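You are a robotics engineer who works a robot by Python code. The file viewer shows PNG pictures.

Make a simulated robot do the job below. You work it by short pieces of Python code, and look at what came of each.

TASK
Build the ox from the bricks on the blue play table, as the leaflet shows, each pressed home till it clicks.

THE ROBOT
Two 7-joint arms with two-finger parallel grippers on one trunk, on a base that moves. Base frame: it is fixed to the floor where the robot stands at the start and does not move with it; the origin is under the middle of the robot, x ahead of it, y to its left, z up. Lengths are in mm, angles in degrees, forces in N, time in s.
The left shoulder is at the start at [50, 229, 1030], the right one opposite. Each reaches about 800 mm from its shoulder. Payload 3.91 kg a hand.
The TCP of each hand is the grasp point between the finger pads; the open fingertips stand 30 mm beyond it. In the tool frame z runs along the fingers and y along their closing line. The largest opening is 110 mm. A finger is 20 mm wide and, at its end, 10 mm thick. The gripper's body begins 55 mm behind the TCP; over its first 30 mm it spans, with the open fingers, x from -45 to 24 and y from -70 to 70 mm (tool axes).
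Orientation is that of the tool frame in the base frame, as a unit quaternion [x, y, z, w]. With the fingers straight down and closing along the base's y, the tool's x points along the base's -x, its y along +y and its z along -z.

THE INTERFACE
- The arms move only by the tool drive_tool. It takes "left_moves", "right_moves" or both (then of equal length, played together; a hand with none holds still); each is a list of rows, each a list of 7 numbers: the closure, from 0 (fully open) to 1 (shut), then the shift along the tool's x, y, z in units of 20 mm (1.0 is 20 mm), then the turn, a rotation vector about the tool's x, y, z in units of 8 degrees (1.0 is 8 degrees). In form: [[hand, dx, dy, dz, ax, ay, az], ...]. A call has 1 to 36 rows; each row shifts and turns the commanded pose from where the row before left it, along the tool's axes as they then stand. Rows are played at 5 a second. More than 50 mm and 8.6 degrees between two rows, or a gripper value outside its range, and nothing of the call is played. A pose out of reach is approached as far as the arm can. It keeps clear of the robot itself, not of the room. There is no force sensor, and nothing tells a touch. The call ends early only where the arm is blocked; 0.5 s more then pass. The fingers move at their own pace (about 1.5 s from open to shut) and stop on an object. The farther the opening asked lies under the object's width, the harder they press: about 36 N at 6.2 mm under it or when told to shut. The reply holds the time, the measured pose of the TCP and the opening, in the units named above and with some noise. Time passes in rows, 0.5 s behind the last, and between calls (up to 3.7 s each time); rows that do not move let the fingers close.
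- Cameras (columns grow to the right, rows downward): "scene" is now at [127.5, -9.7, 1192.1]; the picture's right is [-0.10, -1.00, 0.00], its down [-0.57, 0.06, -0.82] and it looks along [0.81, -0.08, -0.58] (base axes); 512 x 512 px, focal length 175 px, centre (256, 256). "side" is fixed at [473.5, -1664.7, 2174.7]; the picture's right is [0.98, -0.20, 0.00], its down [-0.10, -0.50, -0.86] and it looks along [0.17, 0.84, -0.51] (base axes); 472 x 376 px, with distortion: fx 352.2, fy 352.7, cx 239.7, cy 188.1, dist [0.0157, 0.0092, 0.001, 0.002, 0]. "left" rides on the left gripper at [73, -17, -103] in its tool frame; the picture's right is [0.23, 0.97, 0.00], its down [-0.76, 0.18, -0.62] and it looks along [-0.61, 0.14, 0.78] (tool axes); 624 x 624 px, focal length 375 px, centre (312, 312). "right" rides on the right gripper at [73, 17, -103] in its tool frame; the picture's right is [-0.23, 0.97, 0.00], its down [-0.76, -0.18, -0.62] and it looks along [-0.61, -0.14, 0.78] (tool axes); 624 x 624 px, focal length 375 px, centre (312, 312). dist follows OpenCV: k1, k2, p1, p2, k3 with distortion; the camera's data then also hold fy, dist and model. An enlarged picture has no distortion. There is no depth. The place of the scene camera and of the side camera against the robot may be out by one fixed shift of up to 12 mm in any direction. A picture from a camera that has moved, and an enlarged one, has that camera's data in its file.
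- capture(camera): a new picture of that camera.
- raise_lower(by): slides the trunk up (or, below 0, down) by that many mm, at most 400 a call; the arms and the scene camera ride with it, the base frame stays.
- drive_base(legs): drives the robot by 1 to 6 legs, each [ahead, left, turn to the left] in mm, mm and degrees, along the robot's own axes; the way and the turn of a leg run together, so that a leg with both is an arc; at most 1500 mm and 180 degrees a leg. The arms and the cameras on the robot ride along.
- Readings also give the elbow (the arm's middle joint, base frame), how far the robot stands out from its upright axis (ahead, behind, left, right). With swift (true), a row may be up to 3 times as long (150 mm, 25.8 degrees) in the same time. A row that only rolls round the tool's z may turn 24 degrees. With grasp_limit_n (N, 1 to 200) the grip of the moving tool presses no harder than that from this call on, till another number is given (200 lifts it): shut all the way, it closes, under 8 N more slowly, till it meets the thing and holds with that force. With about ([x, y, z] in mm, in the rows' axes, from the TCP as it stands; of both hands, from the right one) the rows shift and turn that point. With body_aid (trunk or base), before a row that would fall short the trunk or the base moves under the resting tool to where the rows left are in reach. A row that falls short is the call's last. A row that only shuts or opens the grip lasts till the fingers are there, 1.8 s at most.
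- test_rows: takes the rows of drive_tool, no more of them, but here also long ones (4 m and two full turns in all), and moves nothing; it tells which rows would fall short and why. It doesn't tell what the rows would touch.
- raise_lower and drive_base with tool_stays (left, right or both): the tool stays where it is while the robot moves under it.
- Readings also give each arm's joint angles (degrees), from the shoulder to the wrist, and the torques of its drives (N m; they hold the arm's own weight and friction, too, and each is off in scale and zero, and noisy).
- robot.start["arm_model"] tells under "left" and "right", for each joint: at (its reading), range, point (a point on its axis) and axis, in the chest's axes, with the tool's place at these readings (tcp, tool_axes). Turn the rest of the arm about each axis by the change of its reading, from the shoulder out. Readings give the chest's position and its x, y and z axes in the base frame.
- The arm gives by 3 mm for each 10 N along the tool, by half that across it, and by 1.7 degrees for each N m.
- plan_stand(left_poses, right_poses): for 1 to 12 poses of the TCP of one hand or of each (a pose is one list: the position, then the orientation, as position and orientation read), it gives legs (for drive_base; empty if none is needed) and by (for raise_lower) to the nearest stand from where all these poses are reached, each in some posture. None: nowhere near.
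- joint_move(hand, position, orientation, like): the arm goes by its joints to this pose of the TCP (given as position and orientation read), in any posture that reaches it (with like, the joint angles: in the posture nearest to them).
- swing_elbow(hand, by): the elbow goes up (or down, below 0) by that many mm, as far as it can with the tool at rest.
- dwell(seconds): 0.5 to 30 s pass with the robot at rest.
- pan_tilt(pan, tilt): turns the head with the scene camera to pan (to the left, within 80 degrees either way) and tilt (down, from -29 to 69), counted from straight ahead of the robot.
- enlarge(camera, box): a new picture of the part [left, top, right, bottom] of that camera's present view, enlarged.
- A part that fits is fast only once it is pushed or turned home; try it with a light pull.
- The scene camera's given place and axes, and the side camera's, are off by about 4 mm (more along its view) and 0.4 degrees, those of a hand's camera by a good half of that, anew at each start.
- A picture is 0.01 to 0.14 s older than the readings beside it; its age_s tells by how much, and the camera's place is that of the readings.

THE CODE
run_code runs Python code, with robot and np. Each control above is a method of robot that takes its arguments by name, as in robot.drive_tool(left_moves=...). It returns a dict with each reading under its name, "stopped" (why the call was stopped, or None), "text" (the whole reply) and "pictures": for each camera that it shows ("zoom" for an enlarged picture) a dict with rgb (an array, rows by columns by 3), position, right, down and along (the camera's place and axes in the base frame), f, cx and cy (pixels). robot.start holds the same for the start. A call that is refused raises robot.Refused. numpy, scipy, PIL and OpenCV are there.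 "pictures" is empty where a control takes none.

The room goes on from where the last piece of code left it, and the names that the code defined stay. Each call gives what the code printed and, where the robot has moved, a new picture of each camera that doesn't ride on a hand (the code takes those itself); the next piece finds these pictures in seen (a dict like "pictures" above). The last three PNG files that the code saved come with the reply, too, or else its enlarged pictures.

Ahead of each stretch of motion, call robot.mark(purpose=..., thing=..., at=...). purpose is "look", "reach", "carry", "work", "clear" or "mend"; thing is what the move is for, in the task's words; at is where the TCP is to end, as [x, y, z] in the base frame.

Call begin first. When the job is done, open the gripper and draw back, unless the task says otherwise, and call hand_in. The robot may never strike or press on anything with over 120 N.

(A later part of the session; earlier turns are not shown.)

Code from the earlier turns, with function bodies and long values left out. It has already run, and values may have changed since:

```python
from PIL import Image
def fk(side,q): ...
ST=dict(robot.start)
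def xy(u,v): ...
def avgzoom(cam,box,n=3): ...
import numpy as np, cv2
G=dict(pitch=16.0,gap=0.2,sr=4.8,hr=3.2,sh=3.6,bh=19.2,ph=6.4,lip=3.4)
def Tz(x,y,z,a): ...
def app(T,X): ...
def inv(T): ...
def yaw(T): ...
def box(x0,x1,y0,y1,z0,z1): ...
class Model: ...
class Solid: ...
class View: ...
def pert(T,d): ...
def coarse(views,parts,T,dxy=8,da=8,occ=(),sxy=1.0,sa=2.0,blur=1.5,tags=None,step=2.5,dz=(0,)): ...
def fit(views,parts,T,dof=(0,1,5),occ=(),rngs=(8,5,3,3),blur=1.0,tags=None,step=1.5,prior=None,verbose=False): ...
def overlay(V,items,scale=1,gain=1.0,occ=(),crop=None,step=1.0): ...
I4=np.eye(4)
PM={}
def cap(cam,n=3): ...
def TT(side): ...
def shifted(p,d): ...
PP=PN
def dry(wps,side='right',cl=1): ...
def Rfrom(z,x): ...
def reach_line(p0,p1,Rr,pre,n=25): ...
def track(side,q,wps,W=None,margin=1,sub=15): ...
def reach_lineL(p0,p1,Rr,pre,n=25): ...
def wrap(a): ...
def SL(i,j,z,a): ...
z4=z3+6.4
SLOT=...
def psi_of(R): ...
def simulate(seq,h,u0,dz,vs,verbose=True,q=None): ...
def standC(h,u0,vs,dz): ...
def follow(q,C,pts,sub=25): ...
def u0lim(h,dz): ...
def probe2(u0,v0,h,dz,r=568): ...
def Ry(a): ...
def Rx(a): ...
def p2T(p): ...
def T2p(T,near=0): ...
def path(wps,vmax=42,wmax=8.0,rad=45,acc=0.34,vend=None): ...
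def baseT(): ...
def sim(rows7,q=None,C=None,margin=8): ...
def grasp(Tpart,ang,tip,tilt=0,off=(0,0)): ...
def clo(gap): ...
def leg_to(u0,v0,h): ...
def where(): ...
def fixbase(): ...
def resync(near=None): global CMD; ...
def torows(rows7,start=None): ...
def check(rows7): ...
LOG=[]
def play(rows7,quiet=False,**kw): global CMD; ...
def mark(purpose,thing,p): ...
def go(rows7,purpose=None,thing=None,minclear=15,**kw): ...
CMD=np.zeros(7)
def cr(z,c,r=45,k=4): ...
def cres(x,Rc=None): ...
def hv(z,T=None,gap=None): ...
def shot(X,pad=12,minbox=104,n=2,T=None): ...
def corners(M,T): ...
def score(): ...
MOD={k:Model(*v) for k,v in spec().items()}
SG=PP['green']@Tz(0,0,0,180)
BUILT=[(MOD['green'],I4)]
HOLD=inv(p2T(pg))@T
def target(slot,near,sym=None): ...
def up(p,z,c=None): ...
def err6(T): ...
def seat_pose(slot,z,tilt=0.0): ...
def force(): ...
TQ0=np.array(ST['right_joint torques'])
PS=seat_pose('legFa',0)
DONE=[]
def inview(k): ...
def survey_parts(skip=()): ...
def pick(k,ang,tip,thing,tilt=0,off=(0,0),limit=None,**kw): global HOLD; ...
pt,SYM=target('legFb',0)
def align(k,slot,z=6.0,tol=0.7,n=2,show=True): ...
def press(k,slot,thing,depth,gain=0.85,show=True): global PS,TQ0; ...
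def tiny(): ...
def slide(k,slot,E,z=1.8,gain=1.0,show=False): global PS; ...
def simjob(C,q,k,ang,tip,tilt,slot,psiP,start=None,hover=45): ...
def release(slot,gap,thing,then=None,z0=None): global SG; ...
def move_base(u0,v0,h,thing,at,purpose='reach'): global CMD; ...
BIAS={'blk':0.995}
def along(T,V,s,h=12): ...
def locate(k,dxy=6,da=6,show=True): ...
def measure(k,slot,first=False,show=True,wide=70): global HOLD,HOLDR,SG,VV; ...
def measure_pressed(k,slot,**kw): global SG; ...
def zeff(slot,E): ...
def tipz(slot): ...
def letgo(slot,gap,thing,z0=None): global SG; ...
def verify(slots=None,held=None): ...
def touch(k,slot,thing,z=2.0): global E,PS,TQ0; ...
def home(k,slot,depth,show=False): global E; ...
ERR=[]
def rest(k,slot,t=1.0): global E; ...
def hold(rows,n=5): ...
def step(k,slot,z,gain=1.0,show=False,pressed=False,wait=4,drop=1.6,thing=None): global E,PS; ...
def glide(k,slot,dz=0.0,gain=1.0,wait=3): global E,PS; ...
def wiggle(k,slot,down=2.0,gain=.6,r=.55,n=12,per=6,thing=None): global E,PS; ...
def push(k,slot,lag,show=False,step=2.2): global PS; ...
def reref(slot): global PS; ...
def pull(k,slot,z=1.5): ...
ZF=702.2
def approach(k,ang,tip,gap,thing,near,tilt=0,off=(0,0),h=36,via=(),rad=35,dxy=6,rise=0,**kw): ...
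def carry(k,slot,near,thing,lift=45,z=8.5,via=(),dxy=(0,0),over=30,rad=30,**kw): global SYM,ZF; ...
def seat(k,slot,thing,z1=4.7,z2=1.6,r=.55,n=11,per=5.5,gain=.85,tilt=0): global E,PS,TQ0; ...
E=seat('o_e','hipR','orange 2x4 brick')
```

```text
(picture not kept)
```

```python
def reseat(k,slot,pre=.7,down=2.2,gain=.8,r=.55,n=13,per=6):
    """from resting on the stud tops: ease to a light touch, take out the error, wiggle down"""
    global E,PS
    P=seat_pose(slot,E[2]);P[[0,1,3]]=CMD[[0,1,3]]+gain*(P-CMD)[[0,1,3]];lift=max(0,ZF-SG[2,3]-pre);P[2]=CMD[2]+lift;zz=P[2]-PS[2]
    rows=[up(CMD,lift)] if lift>.3 else [];a0=np.arctan2(*(P-CMD)[[1,0]]);print('  shift',(P-CMD)[:4].round(2))
    for i in range(n):
        t=(i+1)/n;rr=r*min(1,(n-1-i)/2,i/1.5);a=a0+2*np.pi*(i-1)/per;p=up(P,-down*t**2);p[:2]+=rr*np.array([np.cos(a),np.sin(a)]);rows.append(p)
    go(hold(np.array(rows),1),quiet=True);PS=up(P,-zz);E=measure_pressed(k,slot,show=False);print('  give',round((ZF-SG[2,3])/.3),'N zeff',zeff(slot,E));return E
print(SYM,(LOG[-1][0]-LOG[-2][0])[:4].round(2))
E=reseat('o_e','hipR');tiny()
```

```text
0 [ 0.04 -0.52 -5.6  -0.35]
  shift [-0.94 -0.3   1.67  0.05]
  REL 0.04 0.08 3.56 -0.38 -0.04 0.12 | hold d [ 0.    0.01 -0.02] [-0.1 -0.   0. ] 0.92 | build z 700.6 tilt [-0.   0.2] 0.95
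  give 8 N zeff 3.41
at 104 s; pictures: scene, side, a.png
```

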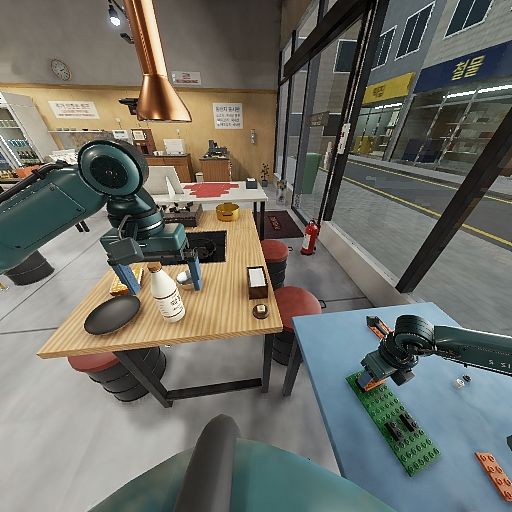

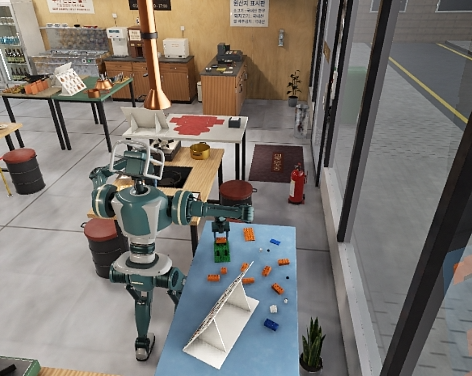

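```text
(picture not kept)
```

```python
def home(k,slot,lags=(8,11,14),show=False,tol=.7):
    global E
    assert np.hypot(*E[:2])<.65 and E[2]<4.9,'not on the studs'
    reref(slot)
    for L in lags:
        z0=E[2];E=push(k,slot,L,show)
        if abs(E[2])<tol or (abs(zeff(slot,E))<.35 and E[2]<1.3): break
        assert E[2]<3.9,'does not go on'
    return E
E=home('o_e','hipR',(7,10,13));tiny()
```

```text
REL 0.04 0.11 0.16 -0.41 -0.04 0.05 | hold d [ 0.01 -0.01  0.  ] [-0.  0. -0.] 0.93 | build z 695.7 tilt [0.  0.2] 0.95
  F [ 1.1 -7.2 20.1] by give 24 N  zeff -0.04 tips [7.79 7.86]
at 106 s; pictures: scene, side, a.png
```

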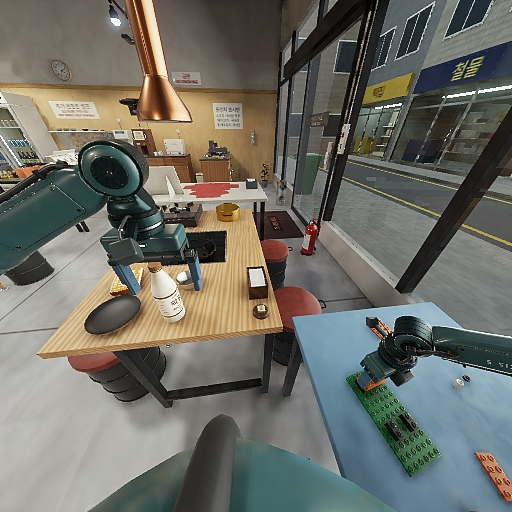

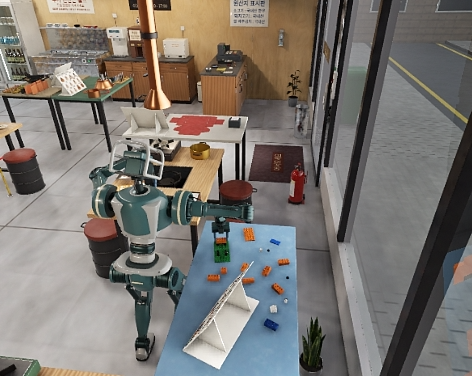

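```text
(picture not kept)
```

```python
pull('o_e','hipR');letgo('hipR',78,'orange 2x4 brick')
T=approach('o_a',90,8,86,'orange 2x4 brick',89,rise=40)
```

```text
REL 0.05 0.10 0.16 -0.42 -0.04 0.05 | hold d [-0. -0.  0.] [ 0. -0.  0.] 0.93 | build z 704.3 tilt [-0.   0.2] 0.95
  after pull, change [ 0. -0. -0.]
t 110.7 stop None meas-cmd [ 0.9  -2.71 -2.2  -0.12  0.24  0.08] gap 86.6 q [54, 91, -105, 50, -50, 54, -74] clear 184
o_a shift [-1.2  0.5] 0.1 z 703.61 inl 0.97
at 111 s; pictures: scene, side, a.png
```

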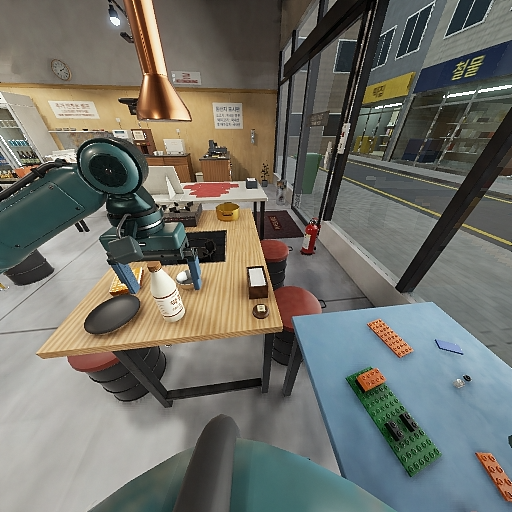

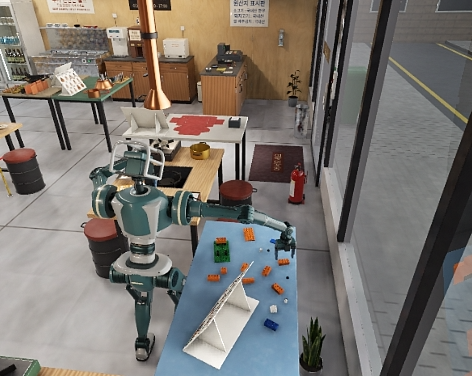

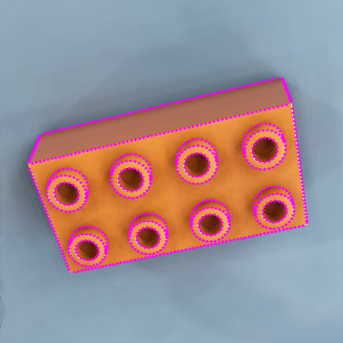

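```python
ZT=702.0
def letgo(slot,gap,thing,z0=None):
    global SG
    z0=min(max(E[2],-.8),1) if z0 is None else z0;mark('clear',thing,up(PS,z0))
    play(np.array([up(PS,z0,1),up(PS,z0,clo(gap))]),quiet=True)
    m,Ts=SLOT[slot];BUILT.append((MOD[m],Ts));DONE.append(slot);SG=Tz(*SG[:2,3],ZF,yaw(SG))
SG[2,3]=702.8
pick('o_a',90,8,'orange 2x4 brick')
E=carry('o_a','hipF',83,'orange 2x4 brick',over=26,lift=50)
```

```text
t 113.0 stop None meas-cmd [ 1.88 -0.42 -2.01  0.23  0.32  0.16] gap 62.4 q [50, 85, -110, 43, -39, 51, -80] clear 191
t 116.7 stop None meas-cmd [-0.47 -0.41  0.2   0.18  0.16  0.01] gap 62.4 q [50, 97, -98, 134, -124, 54, 34] clear 185
  REL -0.01 -0.06 10.31 -0.27 -0.08 0.21 | hold d [-0.91  0.31  0.1 ] [-0.3 -0.1  0. ] 0.91 | build z 700.8 tilt [0.  0.1] 0.92
at 117 s; pictures: scene, side, a.png
```

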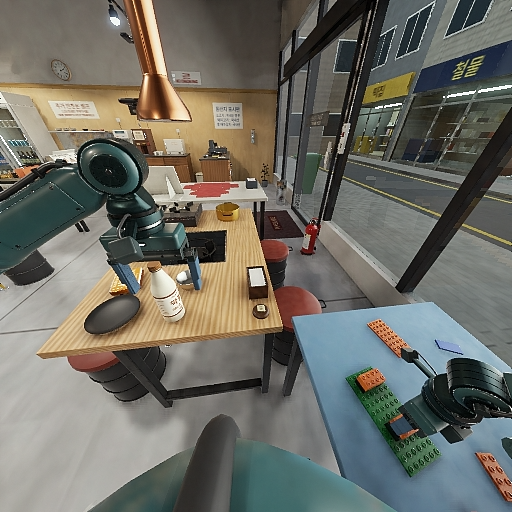

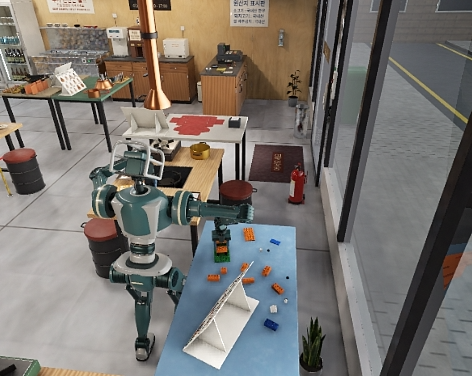

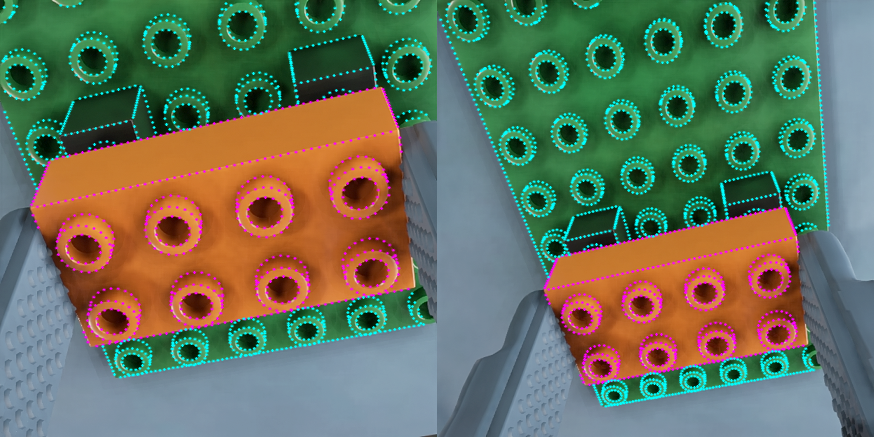

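```python
def touch(k,slot,thing,z=3.5,gain=.85,tilt=0,bias=(0,0)):
    global E,PS,TQ0
    TQ0=np.array(ST['right_joint torques']);S0=SG.copy();P=seat_pose(slot,0,tilt);P[[0,1,3]]=CMD[[0,1,3]]+gain*(P-CMD)[[0,1,3]];P[:2]+=bias;h=CMD[2]-P[2];d=P-CMD
    a=up(P,max(h-1.2,z+2.5));rows=[CMD+(a-CMD)*.6,a] if np.hypot(*(a-CMD)[:2])>1.2 else [a]
    m=int((a[2]-P[2]-z-1)/4)+1;rows+=[up(P,x) for x in np.linspace(a[2]-P[2],z+1,m+1)[1:]]+[up(P,z)]
    go(hold(np.array(rows),1),'work',thing,quiet=True);PS=P;E=measure_pressed(k,slot,show=False);c=SLOT[slot][1][:3,3]
    e=app(S0,c)-app(SG,c);ERR.append((slot,d[:2],e));print('  cmd',d[:2].round(2),'arm error',e.round(2));return E
def onstuds(k):
    M=MOD[PM[k]];rr=0 if PM[k] in('cyl','eye') else np.hypot(M.a-8,M.b-8)
    return np.hypot(*E[:2])+abs(np.radians(E[5]))*rr*.5<.42
E=touch('o_a','hipF','orange 2x4 brick');print(onstuds('o_a'));tiny()
```

```text
REL 0.03 0.12 3.45 -0.19 -0.05 0.01 | hold d [-0.01 -0.   -0.02] [-0.1 -0.  -0. ] 0.93 | build z 700.8 tilt [-0.   0.2] 0.93
  cmd [0.01 0.04] arm error [ 0.05  0.15 -0.07]
True
at 118 s; pictures: scene, side, a.png
```

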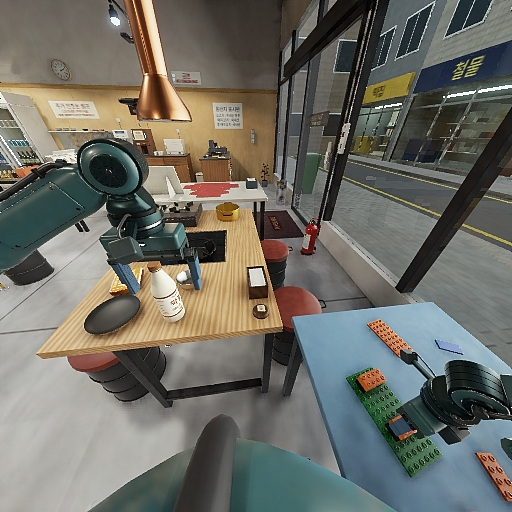

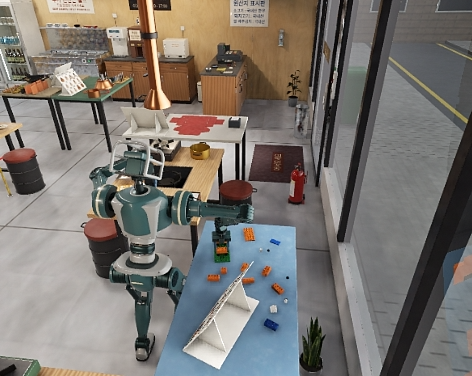

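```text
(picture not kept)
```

```python
E=home('o_a','hipF',(7.5,10,13));assert abs(E[2])<.7
pull('o_a','hipF');letgo('hipF',78,'orange 2x4 brick')
T=approach('p48',0,2.0,86,'orange 4x8 plate',85,rise=34,h=24,via=[np.r_[xy(760,340),CMD[2]+36]])
```

```text
REL 0.00 0.14 0.13 -0.33 -0.20 0.02 | hold d [-0.    0.01 -0.01] [-0. -0. -0.] 0.93 | build z 693.3 tilt [0.1 0.1] 0.93
  F [ 1.2 -5.  24.2] by give 25 N  zeff -0.11 tips [8.19 8.24]
  REL 0.01 0.13 0.16 -0.23 -0.16 0.02 | hold d [-0.   -0.01  0.01] [0. 0. 0.] 0.92 | build z 702.3 tilt [0.1 0.2] 0.92
  after pull, change [ 0.   -0.01  0.02]
t 123.4 stop None meas-cmd [-0.84 -0.65  0.7   0.03  0.32  0.01] gap 86.2 q [62, 70, -89, 74, -92, 63, -10] clear 249
p48 shift [-1.  -2.4] 0.1 z 700.71 inl 0.94
at 123 s; pictures: scene, side, a.png
```

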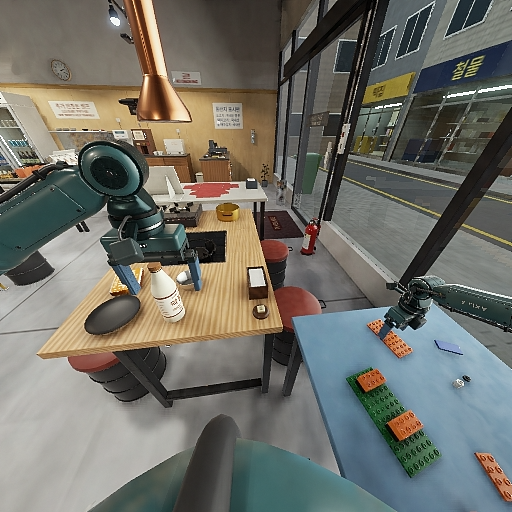

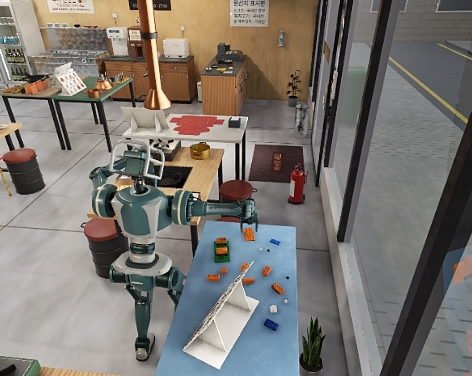

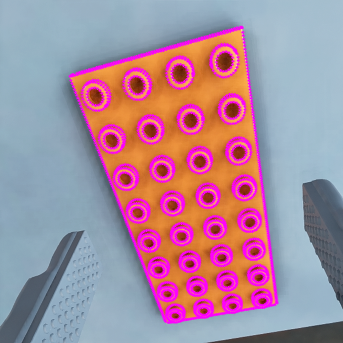

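```python
pick('p48',0,1.3,'orange 4x8 plate')
E=carry('p48','belly',83,'orange 4x8 plate',over=24,lift=50,z=11);print(tipz('belly')-E[2]);verify(['hipR','hipF'],'p48')
```

```text
t 125.4 stop None meas-cmd [ 0.96 -0.75 -0.41 -0.07  0.24  0.09] gap 62.7 q [59, 68, -89, 71, -92, 60, -11] clear 252
t 128.5 stop None meas-cmd [ 1.02  0.84 -2.05  0.38  0.15  0.17] gap 62.7 q [54, 91, -92, 130, -117, 61, 33] clear 190
  REL 0.80 -1.15 9.06 0.02 -0.22 0.47 | hold d [-0.18  0.31 -0.23] [0.1 0.2 0.1] 0.94 | build z 703.2 tilt [0.1 0.4] 0.88
[0.99009456 1.15009456]
heights {'hipR': (-0.17, 1.0, 80)}
at 129 s; pictures: scene, side, a.png
```

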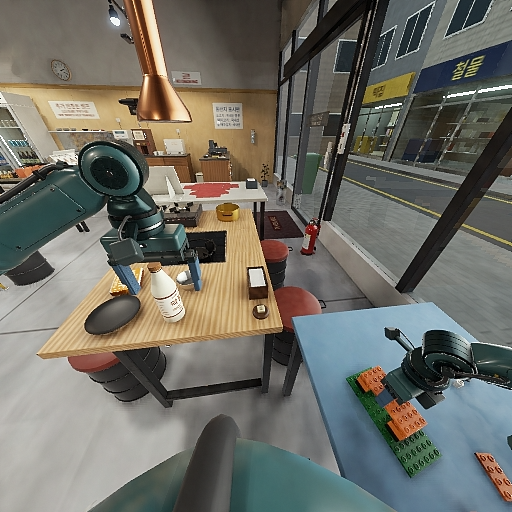

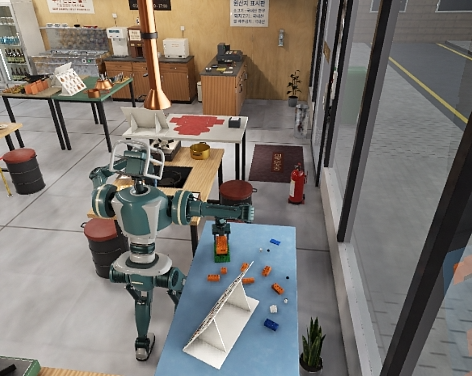

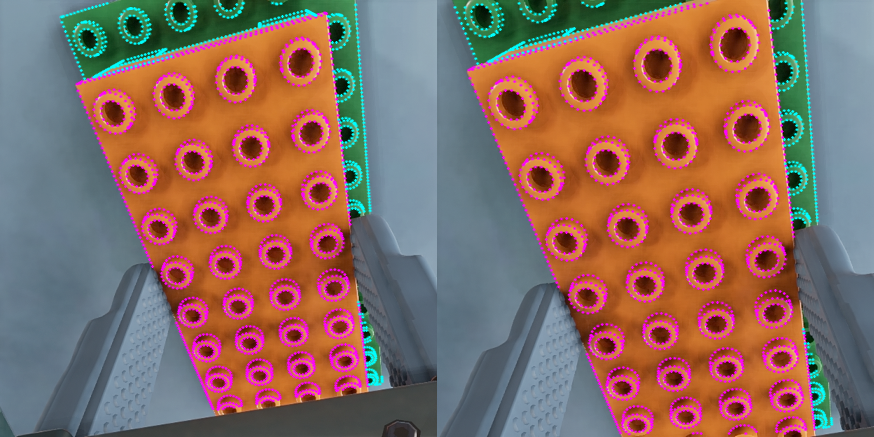

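```python
def near(k,slot,thing,z=6.0,gain=.8,tilt=0):
    """correct sideways, then straight down to z (still in the air)"""
    global E,PS,ZF
    S0=SG.copy();P=seat_pose(slot,z,tilt);P[[0,1,3]]=CMD[[0,1,3]]+gain*(P-CMD)[[0,1,3]];d=P-CMD;top=max(2.4,-d[2]-.3)
    rows=[up(P,top),up(P,top*.5),P]
    go(hold(np.array(rows),2),'carry',thing,quiet=True);PS=up(P,-z);E=measure(k,slot,show=False);ZF=SG[2,3]
    c=SLOT[slot][1][:3,3];e=app(S0,c)-app(SG,c);ERR.append((slot,d[:2],e));print('  cmd',d[:4].round(2),'arm error',e.round(2),round(yaw(S0)-yaw(SG),2));return E
E=near('p48','belly','orange 4x8 plate');tiny()
```

```text
REL 0.09 0.01 6.83 -0.10 -0.32 -0.13 | hold d [ 0.03  0.01 -0.04] [-0. -0.  0.] 0.96 | build z 702.4 tilt [0.2 0.5] 0.52
  cmd [-0.99 -0.54 -3.05 -0.37] arm error [-0.25 -0.06  0.79] -0.23
at 130 s; pictures: scene, side, a.png
```

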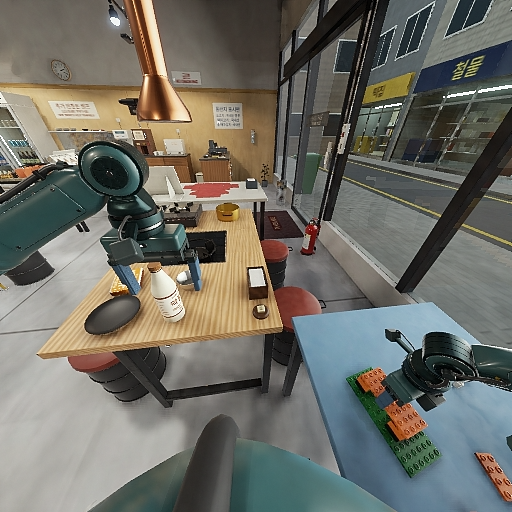

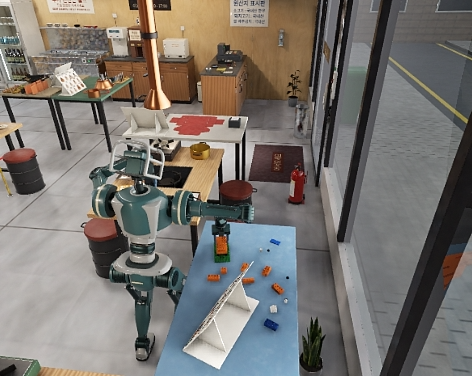

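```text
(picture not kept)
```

```python
_m0=measure
def measure(k,slot,first=False,show=True,wide=70):
    global HOLD,HOLDR,SG,VV
    M=MOD[PM[k]];pa=[(M,I4)];TL_=p2T(CMD);Th=TL_@(HOLD if first else HOLDR);Ts=SG@SLOT[slot][1]
    Va=shot(corners(M,Th),pad=10);c=Ts[:3,3]
    Vb=shot(np.array([c+[x*wide,y*wide,0] for x in(-.7,.7) for y in(-.7,.7)]),pad=5);Vc=hv(cap('right',2));VV=(Va,Vb,Vc)
    oc=[(Mm,SG@Tp) for Mm,Tp in BUILT] if first else [];small=M.nx*M.ny<5;rd=PM[k] in('cyl','eye')
    Th=coarse([Va],pa,Th,dxy=2.5 if first else .5,da=0,sxy=.25,blur=1.5,occ=oc,step=1,dz=(-1.5,-.75,0,.75,1.5) if first else(-1,-.5,0,.5))
    Th,ih=fit([Va],pa,Th,dof=(0,1,2) if rd else range(6),rngs=(8,5,3,3),step=.7 if small else 1.2,occ=oc,prior=[1,1,1] if rd else[1,1,1,1,1,1])
    Tr=Th;Th=along(Th,Va,BIAS.get(PM[k],1),M.h*.6)
    big=Solid([box(-M.a-.5,M.a+.5,-M.b-.5,M.b+.5,-.5,M.h+(4.5 if M.studs else .5))]);oh=[(big,Th)];S=Tz(*SG[:3,3],yaw(SG))
    S=coarse([Vb,Vc],BUILT,S,dxy=6 if first else 2,da=1 if first else .5,sa=1 if first else .5,sxy=.75 if first else .5,occ=oh,blur=1.5,dz=(-2,0,2) if first else(-1.2,0,1.2))
    S,i2=fit([Vb,Vc],BUILT,S,dof=range(6),rngs=(7,5,3,2.5,2.5),occ=oh,step=1.8,prior=[3,3,3,.5,.5,1])
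    H2=inv(TL_)@Th;txt=f"hold d {(H2-HOLD)[:3,3].round(2)} {err6(inv(HOLD)@H2)[3:].round(1)} {ih['inl']} | build z {S[2,3]:.1f} tilt {np.degrees(S[:2,2]).round(1)} {i2['inl']}"
    HOLD=H2;HOLDR=inv(TL_)@Tr;SG=S;E=err6(inv(SG@SLOT[slot][1]@Tz(0,0,0,SYM))@Th);print('  REL',' '.join(f'{x:.2f}' for x in E),'|',txt)
    if show or i2['inl']<.75: Image.fromarray(np.hstack([overlay(V,[(pa,Tr),(BUILT,SG)],gain=1.4,scale=.7,step=1.3) for V in(Va,Vb)])).save('a.png')
    assert i2['inl']>=.75,'poor fit of the build'
    return E
E=measure('p48','belly',show=False);ZF=SG[2,3];tiny()
```

```text
REL -1.61 -0.28 6.94 0.12 -0.02 -0.00 | hold d [ 0.  0. -0.] [-0. -0. -0.] 0.96 | build z 702.2 tilt [-0.   0.2] 0.91
at 130 s; pictures: a.png
```

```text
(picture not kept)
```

```python
def jac(q):
    p,R,pts,axs=fk('right',q);Rb=baseT()[:3,:3];tip=p+R[:,2]*35
    return np.array([np.r_[Rb@np.cross(a,tip-c),Rb@a] for a,c in zip(axs,pts)]).T
def dq(q,d):
    J=jac(q).copy();J[3:]*=200;return np.degrees(np.linalg.pinv(J)@np.r_[d[:3],0,0,200*np.radians(d[3])])
np.set_printoptions(suppress=True,linewidth=170)
qa=[49.7,77.2,-89.8,121.7,-120.6,62.4,38.4];qb_=ST['right_joint angles']
print('mm per 0.1 deg, leg4\n',(jac(qa)[:3]*np.radians(.1)).round(2));print('belly\n',(jac(qb_)[:3]*np.radians(.1)).round(2))
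print('down',dq(qa,[0,0,-1,0]).round(3),dq(qb_,[0,0,-1,0]).round(3))
for nm,q,d,e in[(6,qa,[.94,.34,-1.5,0],(1.16,-.2)),('7a',qa,[0,0,4,0],''),('7b',qa,[-1.2,.16,0,.2],(-.83,-.96,1.1)),(8,qa,[.82,.97,-1.43,.33],(-.38,.58,-1.27)),(9,qa,[.38,-.61,.54,-.09],(.29,-.93,.46)),('10a',qa,[-.09,.23,-1.82,-.07],''),('10b',qa,[-.39,.89,.2,-.3],(.88,-.18)),(11,qa,[-.74,0,-.1,.17],(-.47,-.47)),(14,qb_,[-.99,-.54,-.3,-.37],(-.2,-1.75,.97))]:
    print(nm,dq(q,d).round(2),e)
for c,m,s in LOG[-2:]: print(s['right_joint angles'],(m-c[:6]).round(2),s['chest position'])
tiny()
```

```text
mm per 0.1 deg, leg4
 [[ 0.25  0.71  0.18 -0.7  -0.29  0.21  0.  ]
 [ 0.7  -0.4   0.68 -0.02 -0.19 -0.33  0.  ]
 [ 0.42  0.11  0.38  0.22 -0.   -0.    0.  ]]
belly
 [[ 0.23  0.58  0.24 -0.72 -0.3   0.18  0.  ]
 [ 0.64 -0.41  0.64  0.01 -0.15 -0.35  0.  ]
 [ 0.35  0.14  0.35  0.2  -0.   -0.    0.  ]]
down [-0.085 -0.099 -0.059 -0.137 -0.103 -0.115  0.026] [-0.085 -0.114 -0.087 -0.121 -0.139 -0.123  0.066]
6 [-0.08 -0.12 -0.06 -0.36 -0.01 -0.21 -0.17] (1.16, -0.2)
7a [ 0.34  0.4   0.24  0.55  0.41  0.46 -0.11] 
7b [-0.01 -0.13 -0.03  0.12 -0.14  0.1   0.06] (-0.83, -0.96, 1.1)
8 [-0.02 -0.22 -0.05 -0.42  0.04 -0.14 -0.49] (-0.38, 0.58, -1.27)
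9 [ 0.01  0.18  0.02  0.11  0.05 -0.02  0.01] (0.29, -0.93, 0.46)
10a [-0.15 -0.22 -0.09 -0.27 -0.18 -0.18  0.13] 
10b [ 0.05 -0.15  0.07 -0.04  0.04  0.14  0.36] (0.88, -0.18)
11 [-0.02 -0.07 -0.03  0.07 -0.1   0.04 -0.01] (-0.47, -0.47)
14 [-0.08 -0.01 -0.09  0.16 -0.24 -0.03  0.62] (-0.2, -1.75, 0.97)
[53.5, 90.8, -92.4, 130.1, -117.2, 60.7, 32.7] [ 1.02  0.84 -2.05  0.38  0.15  0.17] [274.9, -95.3, 1139.3]
[53.1, 90.9, -92.7, 130.3, -117.8, 60.2, 33.6] [ 1.21 -1.52 -1.09  0.18  0.15  0.17] [274.9, -95.3, 1139.3]
at 130 s; pictures: a.png
```

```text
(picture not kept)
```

```python
def near(k,slot,thing,z=6.0,gain=1.0,tilt=0,drop=3.0,v=1.3,wait=2):
    global E,PS,ZF
    S0=SG.copy();P=seat_pose(slot,z,tilt);P[[0,1,3]]=CMD[[0,1,3]]+np.array(gain)*(P-CMD)[[0,1,3]];d=P-CMD;top=max(drop,-d[2]-.3);n=int(np.ceil(top/v))
    rows=[up(P,top*(1-i/n)) for i in range(n+1)]
    go(hold(np.array(rows),wait),'carry',thing,quiet=True);PS=up(P,-z);E=measure(k,slot,show=False);ZF=SG[2,3]
    c=SLOT[slot][1][:3,3];e=app(S0,c)-app(SG,c);ERR.append((slot,d[:2],e));print('  cmd',d[:4].round(2),'arm error',e.round(2),round(yaw(S0)-yaw(SG),2),ST['right_joint angles']);return E
E=near('p48','belly','orange 4x8 plate',z=4.9,drop=2.0,v=1.0);tiny()
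```

```text
REL 0.05 0.42 4.67 0.13 -0.05 -0.01 | hold d [-0.02 -0.01  0.03] [0. 0. 0.] 0.96 | build z 702.4 tilt [0.  0.3] 0.91
  cmd [-0.09  1.62 -2.05  0.  ] arm error [-0.4   0.13 -0.2 ] -0.01 [52.9, 90.4, -92.8, 130.0, -118.1, 60.2, 33.9]
at 131 s; pictures: scene, side, a.png
```

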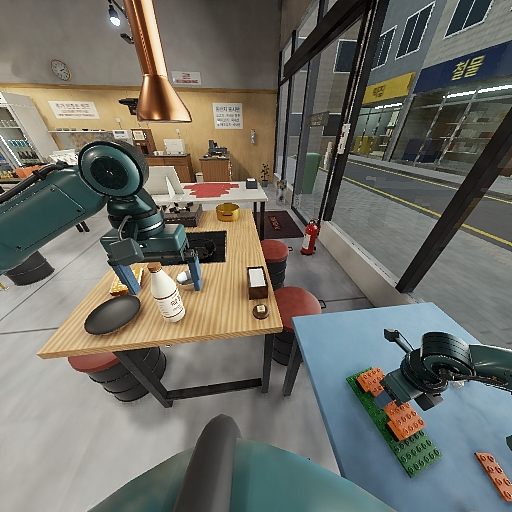

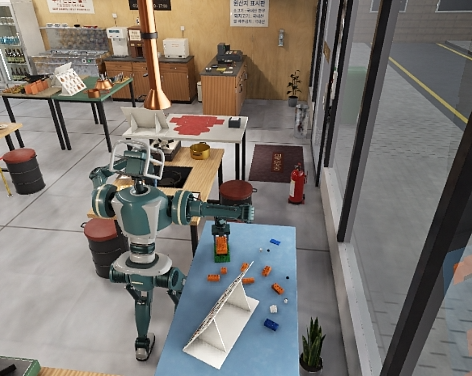

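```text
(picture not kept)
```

```python
def touch(k,slot,thing,z=2.6,gain=.9,tilt=0,v=1.1):
    global E,PS,TQ0
    TQ0=np.array(ST['right_joint torques']);S0=SG.copy();P=seat_pose(slot,0,tilt);P[[0,1,3]]=CMD[[0,1,3]]+gain*(P-CMD)[[0,1,3]];h=CMD[2]-P[2];d=P-CMD
    h0=h-min(.6,max(0,h-4.6));n=max(2,int(np.ceil((h0-z)/v)));rows=[up(P,x) for x in np.linspace(h0,z,n+1)]
    go(hold(np.array(rows),1),'work',thing,quiet=True);PS=P;E=measure_pressed(k,slot,show=False);c=SLOT[slot][1][:3,3]
    e=app(S0,c)-app(SG,c);ERR.append((slot,d[:2],e));print('  cmd',d[:2].round(2),'arm error',e.round(2),'on studs',onstuds(k));return E
E=touch('p48','belly','orange 4x8 plate');tiny()
```

```text
REL 0.92 0.03 4.09 0.13 0.04 -0.01 | hold d [-0. -0.  0.] [ 0.  0. -0.] 0.93 | build z 700.9 tilt [0.  0.2] 0.91
  cmd [ 0.37 -0.11] arm error [0.13 0.92 1.49] on studs False
at 132 s; pictures: scene, side, a.png
```

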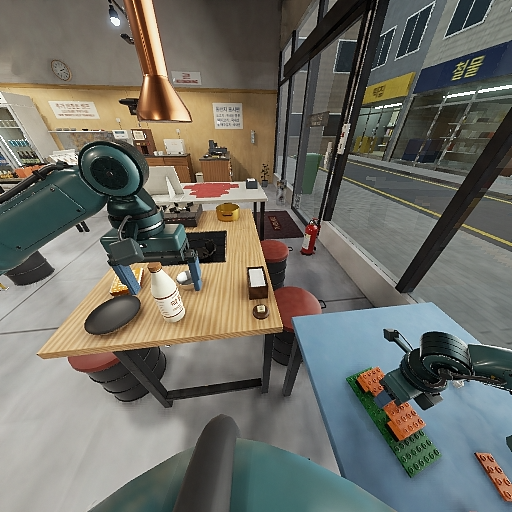

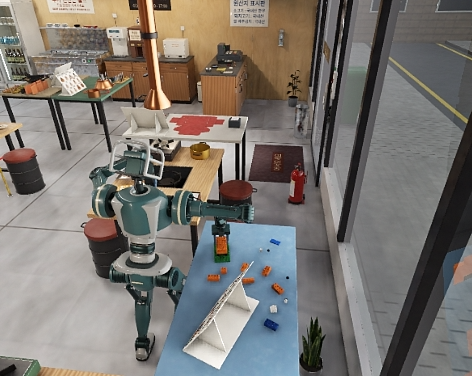

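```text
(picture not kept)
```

```python
E=reseat('p48','belly',gain=.7);tiny()
```

```text
shift [-0.06 -0.64  0.81  0.01]
  REL -0.02 -0.06 3.44 0.17 -0.02 0.01 | hold d [-0.01 -0.    0.01] [ 0.  0. -0.] 0.95 | build z 700.1 tilt [-0.   0.3] 0.9
  give 7 N zeff 3.44
at 135 s; pictures: scene, side, a.png
```

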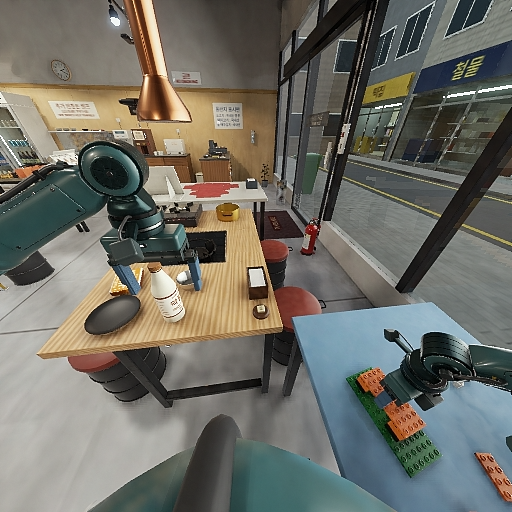

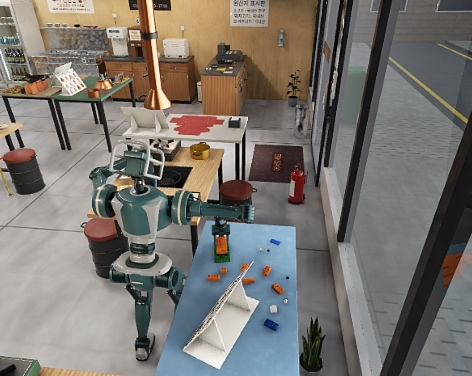

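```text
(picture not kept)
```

```python
E=home('p48','belly',(8,12));tiny()
```

```text
REL 0.02 -0.21 3.03 0.12 0.03 -0.02 | hold d [-0.    0.   -0.01] [ 0.  0. -0.] 0.95 | build z 691.4 tilt [0.  0.2] 0.89
  F [-0.3 -7.1 28.6] by give 37 N  zeff 2.91 tips [4.05 4.14]
  REL 0.04 -0.30 2.89 0.36 0.14 -0.01 | hold d [-0.14 -0.01 -0.78] [0.3 0.2 0. ] 0.95 | build z 688.3 tilt [0.1 0.3] 0.9
  F [  0.2 -10.8  39.6] by give 47 N  zeff 2.71 tips [3.11 3.22]
at 137 s; pictures: scene, side, a.png
```

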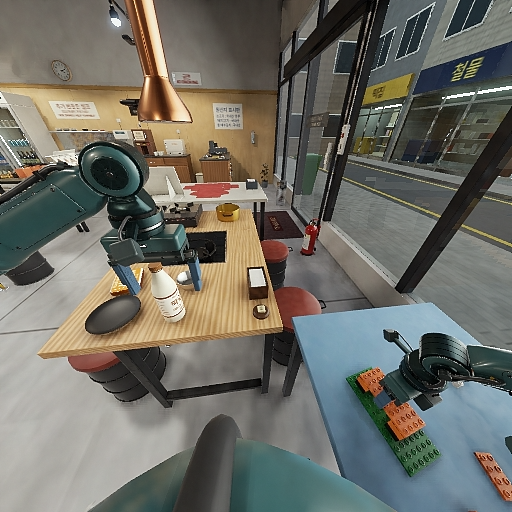

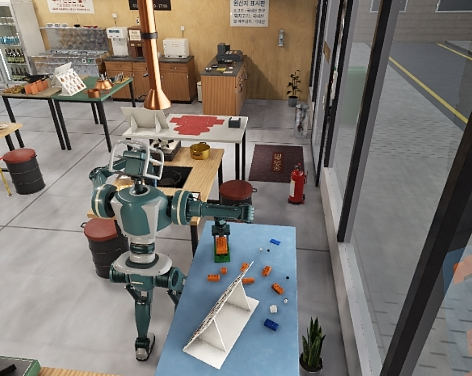

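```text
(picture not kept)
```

```python
def state(slot,z0=1.5,lag=None,show=True):
    """fit the build and, apart from it, the last part (not held): its height over the seat and its lean"""
    global SG,VV
    m,Ts=SLOT[slot];M=MOD[m];rest_=[b for b,s in zip(BUILT,['base']+DONE) if s!=slot];Vc=hv(cap('right',2));Vb=shot(corners(M,SG@Ts),pad=40);VV=(Vb,Vb,Vc)
    big=Solid([box(-M.a-.5,M.a+.5,-M.b-.5,M.b+.5,-.5,M.h+8)]);S=Tz(*SG[:2,3],ZF-(lag or 0),yaw(SG))
    S=coarse([Vb,Vc],rest_,S,dxy=2.5,da=.5,sa=.5,sxy=.5,occ=[(big,S@Ts)],blur=1.5,dz=np.arange(-4,4.1,1))
    S,i2=fit([Vb,Vc],rest_,S,dof=range(6),rngs=(7,5,3,2.5,2.5),occ=[(big,S@Ts)],step=1.8,prior=[3,3,3,.7,.7,1]);SG=S
    best=None
    for ry in((-1.6,0,1.6) if M.nx>4 else(0,)):
        T=coarse([Vb],[(M,I4)],pert(S@Ts,np.array([0,0,0,0,ry,0])),dxy=0,da=0,dz=np.arange(-.5,4.6,.5),step=1.5)
        T,ih=fit([Vb],[(M,I4)],T,dof=range(6),rngs=(6,4,3,3),step=1.2,prior=[.15,.15,2,1.5,1.5,.3])
        if best is None or ih['inl']>best[1]['inl']: best=(T,ih)
    T,ih=best;E=err6(inv(S@Ts)@T);print('  STATE',slot,E.round(2),ih['inl'],'| build z %.1f'%S[2,3],i2['inl'],'give',round((ZF-S[2,3])/.3),'N')
    if show: Image.fromarray(overlay(Vb,[([(M,I4)],T),(rest_,S)],gain=1.3,scale=.7,step=1.5)).save('a.png')
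    return E
def toppose(i,j,z,c=1.0):
    X=app(Tz(*SG[:2,3],ZF,yaw(SG)),[(i-5.5)*16,(j-2.5)*16,z]);return np.r_[X[:2],X[2]+30,CMD[3],0,0,c]
def ramp(P,z0,z1,step=3.0): return [up(P,z) for z in np.linspace(z0,z1,int(np.ceil(abs(z1-z0)/step))+1)[1:]]
mark('work','orange 4x8 plate',toppose(1.5,2.5,z4+4.2))
play(np.array(ramp(PS,CMD[2]-PS[2],2.0,5)+[up(PS,2.0,clo(76))]),quiet=True)
BUILT.append((MOD['p48'],SLOT['belly'][1]));DONE.append('belly')
PT=toppose(1.5,2.5,z4+4.2)
R7=path([CMD,up(CMD,PT[2]+16-CMD[2]),up(PT,16,1),up(PT,9,1)],vmax=12,rad=8)
go(hold(R7,2),'work','orange 4x8 plate');E=state('belly')
```

```text
t 140.2 stop None meas-cmd [ 1.19 -1.53 -1.59  0.25  0.06  0.41] gap 0.1 q [55, 84, -87, 125, -112, 66, 32] clear 202
  STATE belly [-0.09 -0.03  3.08  0.17 -0.02  0.09] 0.96 | build z 702.3 0.93 give 0 N
at 140 s; pictures: scene, side, a.png
```

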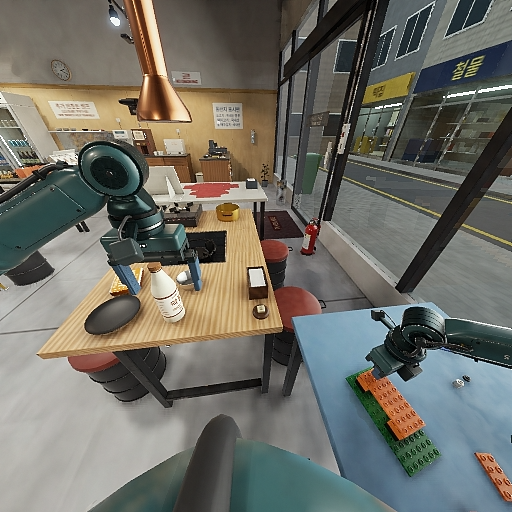

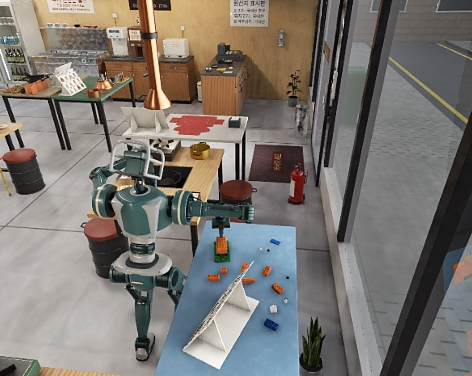

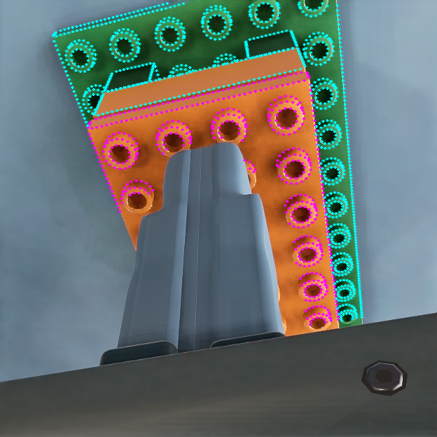

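```python
PT=toppose(1.5,2.5,z4+4.2);TQ0=np.array(ST['right_joint torques'])
go(hold(np.array(ramp(PT,9,-12)),1),'work','orange 4x8 plate');print(force());E=state('belly',lag=13.5)
```

```text
t 142.1 stop None meas-cmd [ 1.18  0.06 10.01  0.16  0.02 -0.32] gap 0.1 q [59, 82, -92, 123, -113, 65, 33] clear 208
[  0.1 -10.2  32.2]
  STATE belly [-0.07  0.01  1.84 -0.04 -1.51  0.06] 0.93 | build z 690.6 0.92 give 39 N
at 142 s; pictures: scene, side, a.png
```

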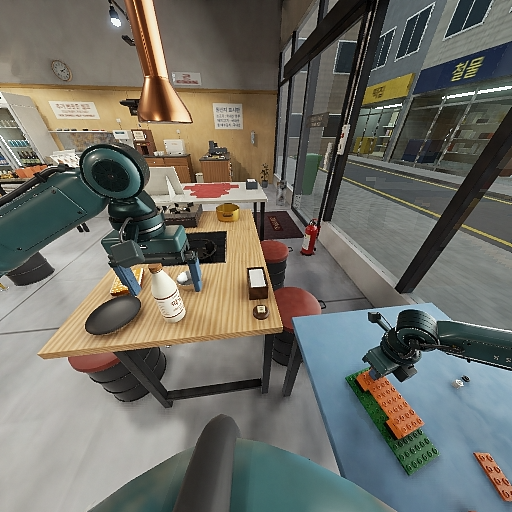

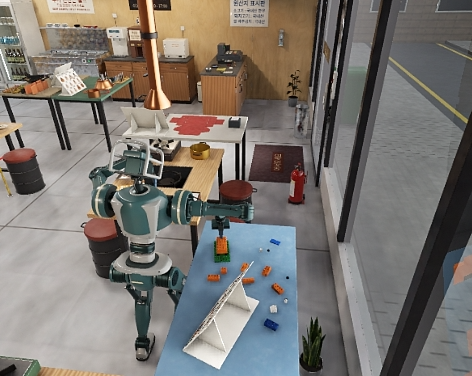

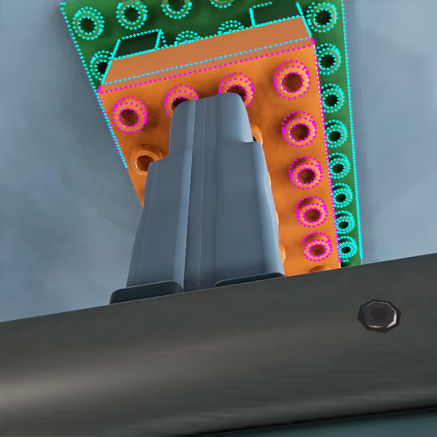

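```python
P2=toppose(7.3,2.5,z4+4.2)
R7=np.vstack([ramp(PT,-12,2,7),path([up(PT,2),up(PT,14),up(P2,14),up(P2,7)],vmax=30,rad=8),ramp(P2,7,-13)])
go(hold(R7,1),'work','orange 4x8 plate');print(force());E=state('belly',lag=14)
```

```text
t 145.4 stop None meas-cmd [ 0.26 -1.97 10.11  0.08  0.02 -0.32] gap 0.1 q [54, 98, -99, 135, -122, 56, 34] clear 185
[ 1.7 -6.4 36.2]
  STATE belly [-0.09  0.09  0.42 -0.55  0.06  0.  ] 0.96 | build z 689.8 0.89 give 42 N
at 145 s; pictures: scene, side, a.png
```

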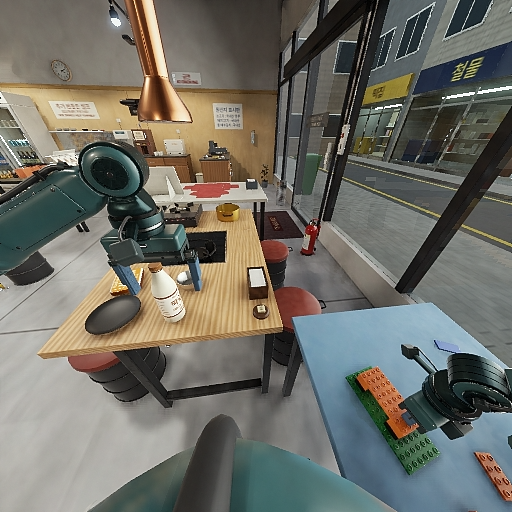

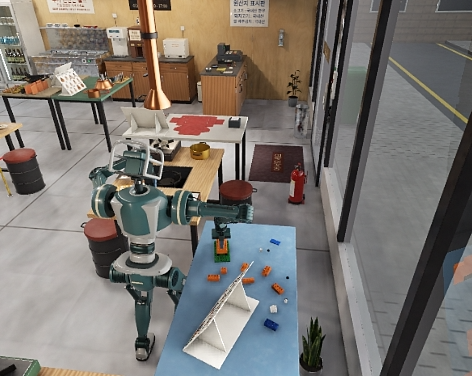

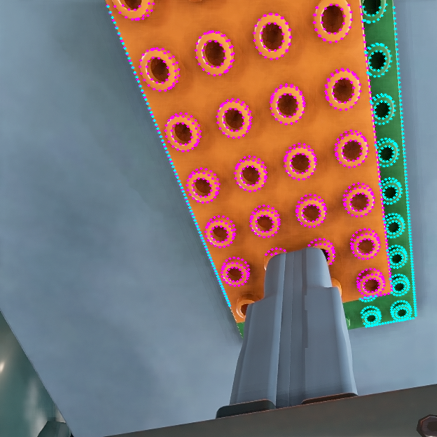

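```python
SG=Tz(*SG[:2,3],ZF,yaw(SG))
mark('clear','orange 4x8 plate',up(P2,10));play(np.array(ramp(P2,-13,3,8)),quiet=True)
pg=T2p(grasp(PP['s24'],0,7.5,0,(-2,0)),84);hov=up(pg,34,clo(84))
R7=path([CMD,up(CMD,22),np.r_[xy(790,90),CMD[2]+25,84,0,0,hov[6]],up(hov,22),hov,pg.tolist()+[0]],rad=35,vend=.25);print(check(R7))
T=approach('s24',0,7.5,84,'orange slope',84,off=(-2,0),rise=22,h=34,via=[np.r_[xy(790,90),CMD[2]+25]],minclear=30)
Vs=View(cap('scene',1));c=Vs.proj(app(SG,[-16,0,30]));Z=avgzoom('scene',[c[0]-45,c[1]-50,c[0]+45,c[1]+40]);Image.fromarray(Z['rgb']).save('b.png')
```

```text
({'q': [56, 120, -128, 107, -88, 20, -35], 'clear': (38, 'body'), 'endclear': (38, 'body'), 'err': np.float64(6.5), 'q7': (-38, 29), 'elbow': array([ 724., -336., 1208.]), 'jump': 12, 'n': 11}, 'every row is in reach')
t 148.6 stop None meas-cmd [ 1.68 -1.03 -1.6   0.04  0.4   0.1 ] gap 83.3 q [54, 126, -123, 110, -85, 25, -40] clear 47
s24 shift [-1.4 -2.5] -0.1 z 702.15 inl 0.81
at 149 s; pictures: scene, side, a.png, b.png
```

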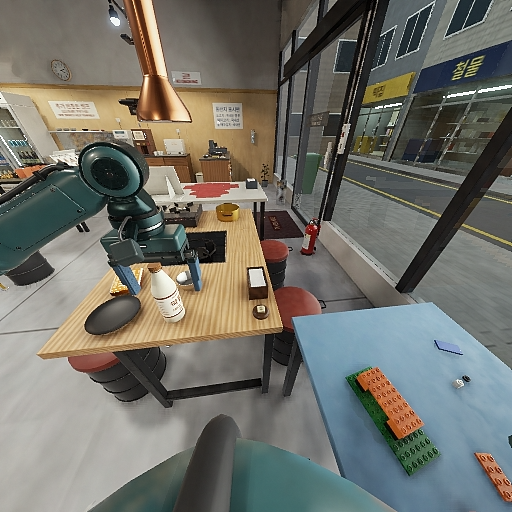

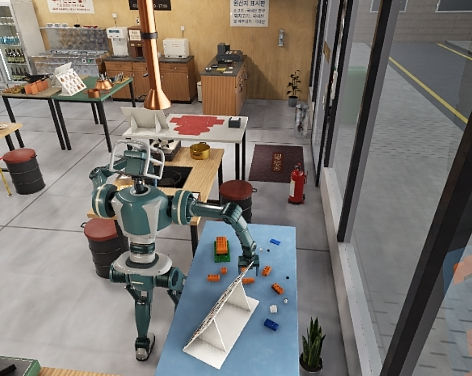

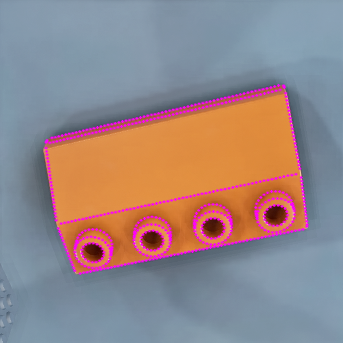

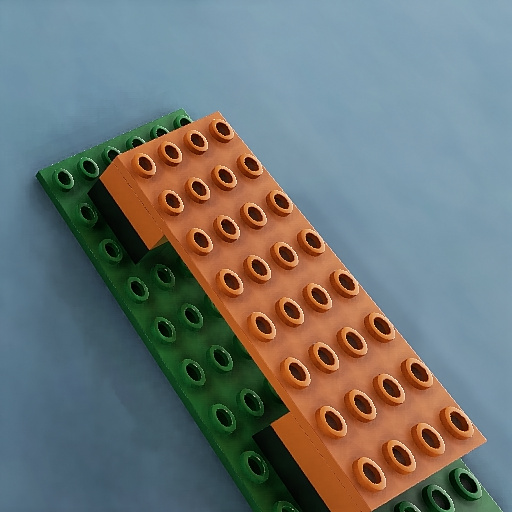

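```python
V=shot(corners(MOD['s24'],PP['s24']),pad=18)
for lip in (4.5,5,5.5,6,6.4,7):
    G['lip']=lip;M=Model('slope',2,4);T,info=fit([V],[(M,I4)],PP['s24'],dof=(0,1,2,5),rngs=(4,3,3),step=1);print(lip,info['inl'],info['rms'],T[:3,3].round(2))
tiny()
```

```text
4.5 0.8 0.61 [ 806.43 -269.83  702.19]
5 0.81 0.61 [ 806.43 -269.81  702.22]
5.5 0.82 0.62 [ 806.44 -269.81  702.24]
6 0.81 0.59 [ 806.44 -269.82  702.23]
6.4 0.9 0.67 [ 806.43 -269.84  702.2 ]
7 0.92 0.53 [ 806.45 -269.78  702.29]
at 149 s; pictures: a.png
```

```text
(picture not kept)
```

```python
sc={}
for lip in (6.6,6.8,7.0,7.2,7.4):
    G['lip']=lip;T,info=fit([V],[(Model('slope',2,4),I4)],PP['s24'],dof=(0,1,2,5),rngs=(4,3,3),step=1);sc[lip]=info['inl']-info['rms']*.3
G['lip']=max(sc,key=sc.get);print(G['lip']);MOD['s24']=Model('slope',2,4);MOD['s22']=Model('slope',2,2);PP['s24']=T
def carry(k,slot,near,thing,lift=45,z=8.0,via=(),dxy=(0,0),over=24,rad=30,**kw):
    global SYM,ZF
    pt,SYM=target(slot,near);pt[:2]+=(SG[:3,:3]@np.r_[dxy,0])[:2];zc=max(CMD[2]+lift,pt[2]+z+over) if not via else CMD[2]+lift
    R7=path([CMD,up(CMD,zc-CMD[2])]+[np.r_[v[:3],(v[3:6] if len(v)>3 else (CMD[3:6]+pt[3:6])/2),1] for v in via]+[up(pt,z+over,1),up(pt,z+3.6,1)],rad=rad,vmax=38,vend=.22)
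    R7=np.vstack([R7,[up(pt,z+x,1) for x in(2.4,1.2,0)]])
    go(hold(R7,min(2,36-len(R7))),'carry',thing,**kw);E=measure(k,slot,True);ZF=SG[2,3];return E
pick('s24',0,7.5,'orange slope',off=(-2,0),minclear=25)
E=carry('s24','rump',83,'orange slope',minclear=25);verify(['belly','hipR'],'s24')
```

```text
7.2
t 150.9 stop None meas-cmd [ 0.43 -0.99 -1.55  0.17  0.32  0.18] gap 62.7 q [56, 120, -128, 107, -87, 20, -37] clear 37
t 155.0 stop None meas-cmd [ 2.67  0.88 -1.29  0.26  0.16  0.01] gap 62.7 q [50, 84, -81, 125, -112, 68, 32] clear 200
  REL 1.88 -0.89 7.96 -0.04 0.22 0.03 | hold d [-0.05  0.29  0.13] [-0.1  0.2  0. ] 0.88 | build z 702.3 tilt [-0. -0.] 0.92
heights {'hipR': (-0.28, 0.95, 164), 'belly': (0.01, 0.95, 1027)}
at 155 s; pictures: scene, side, a.png
```

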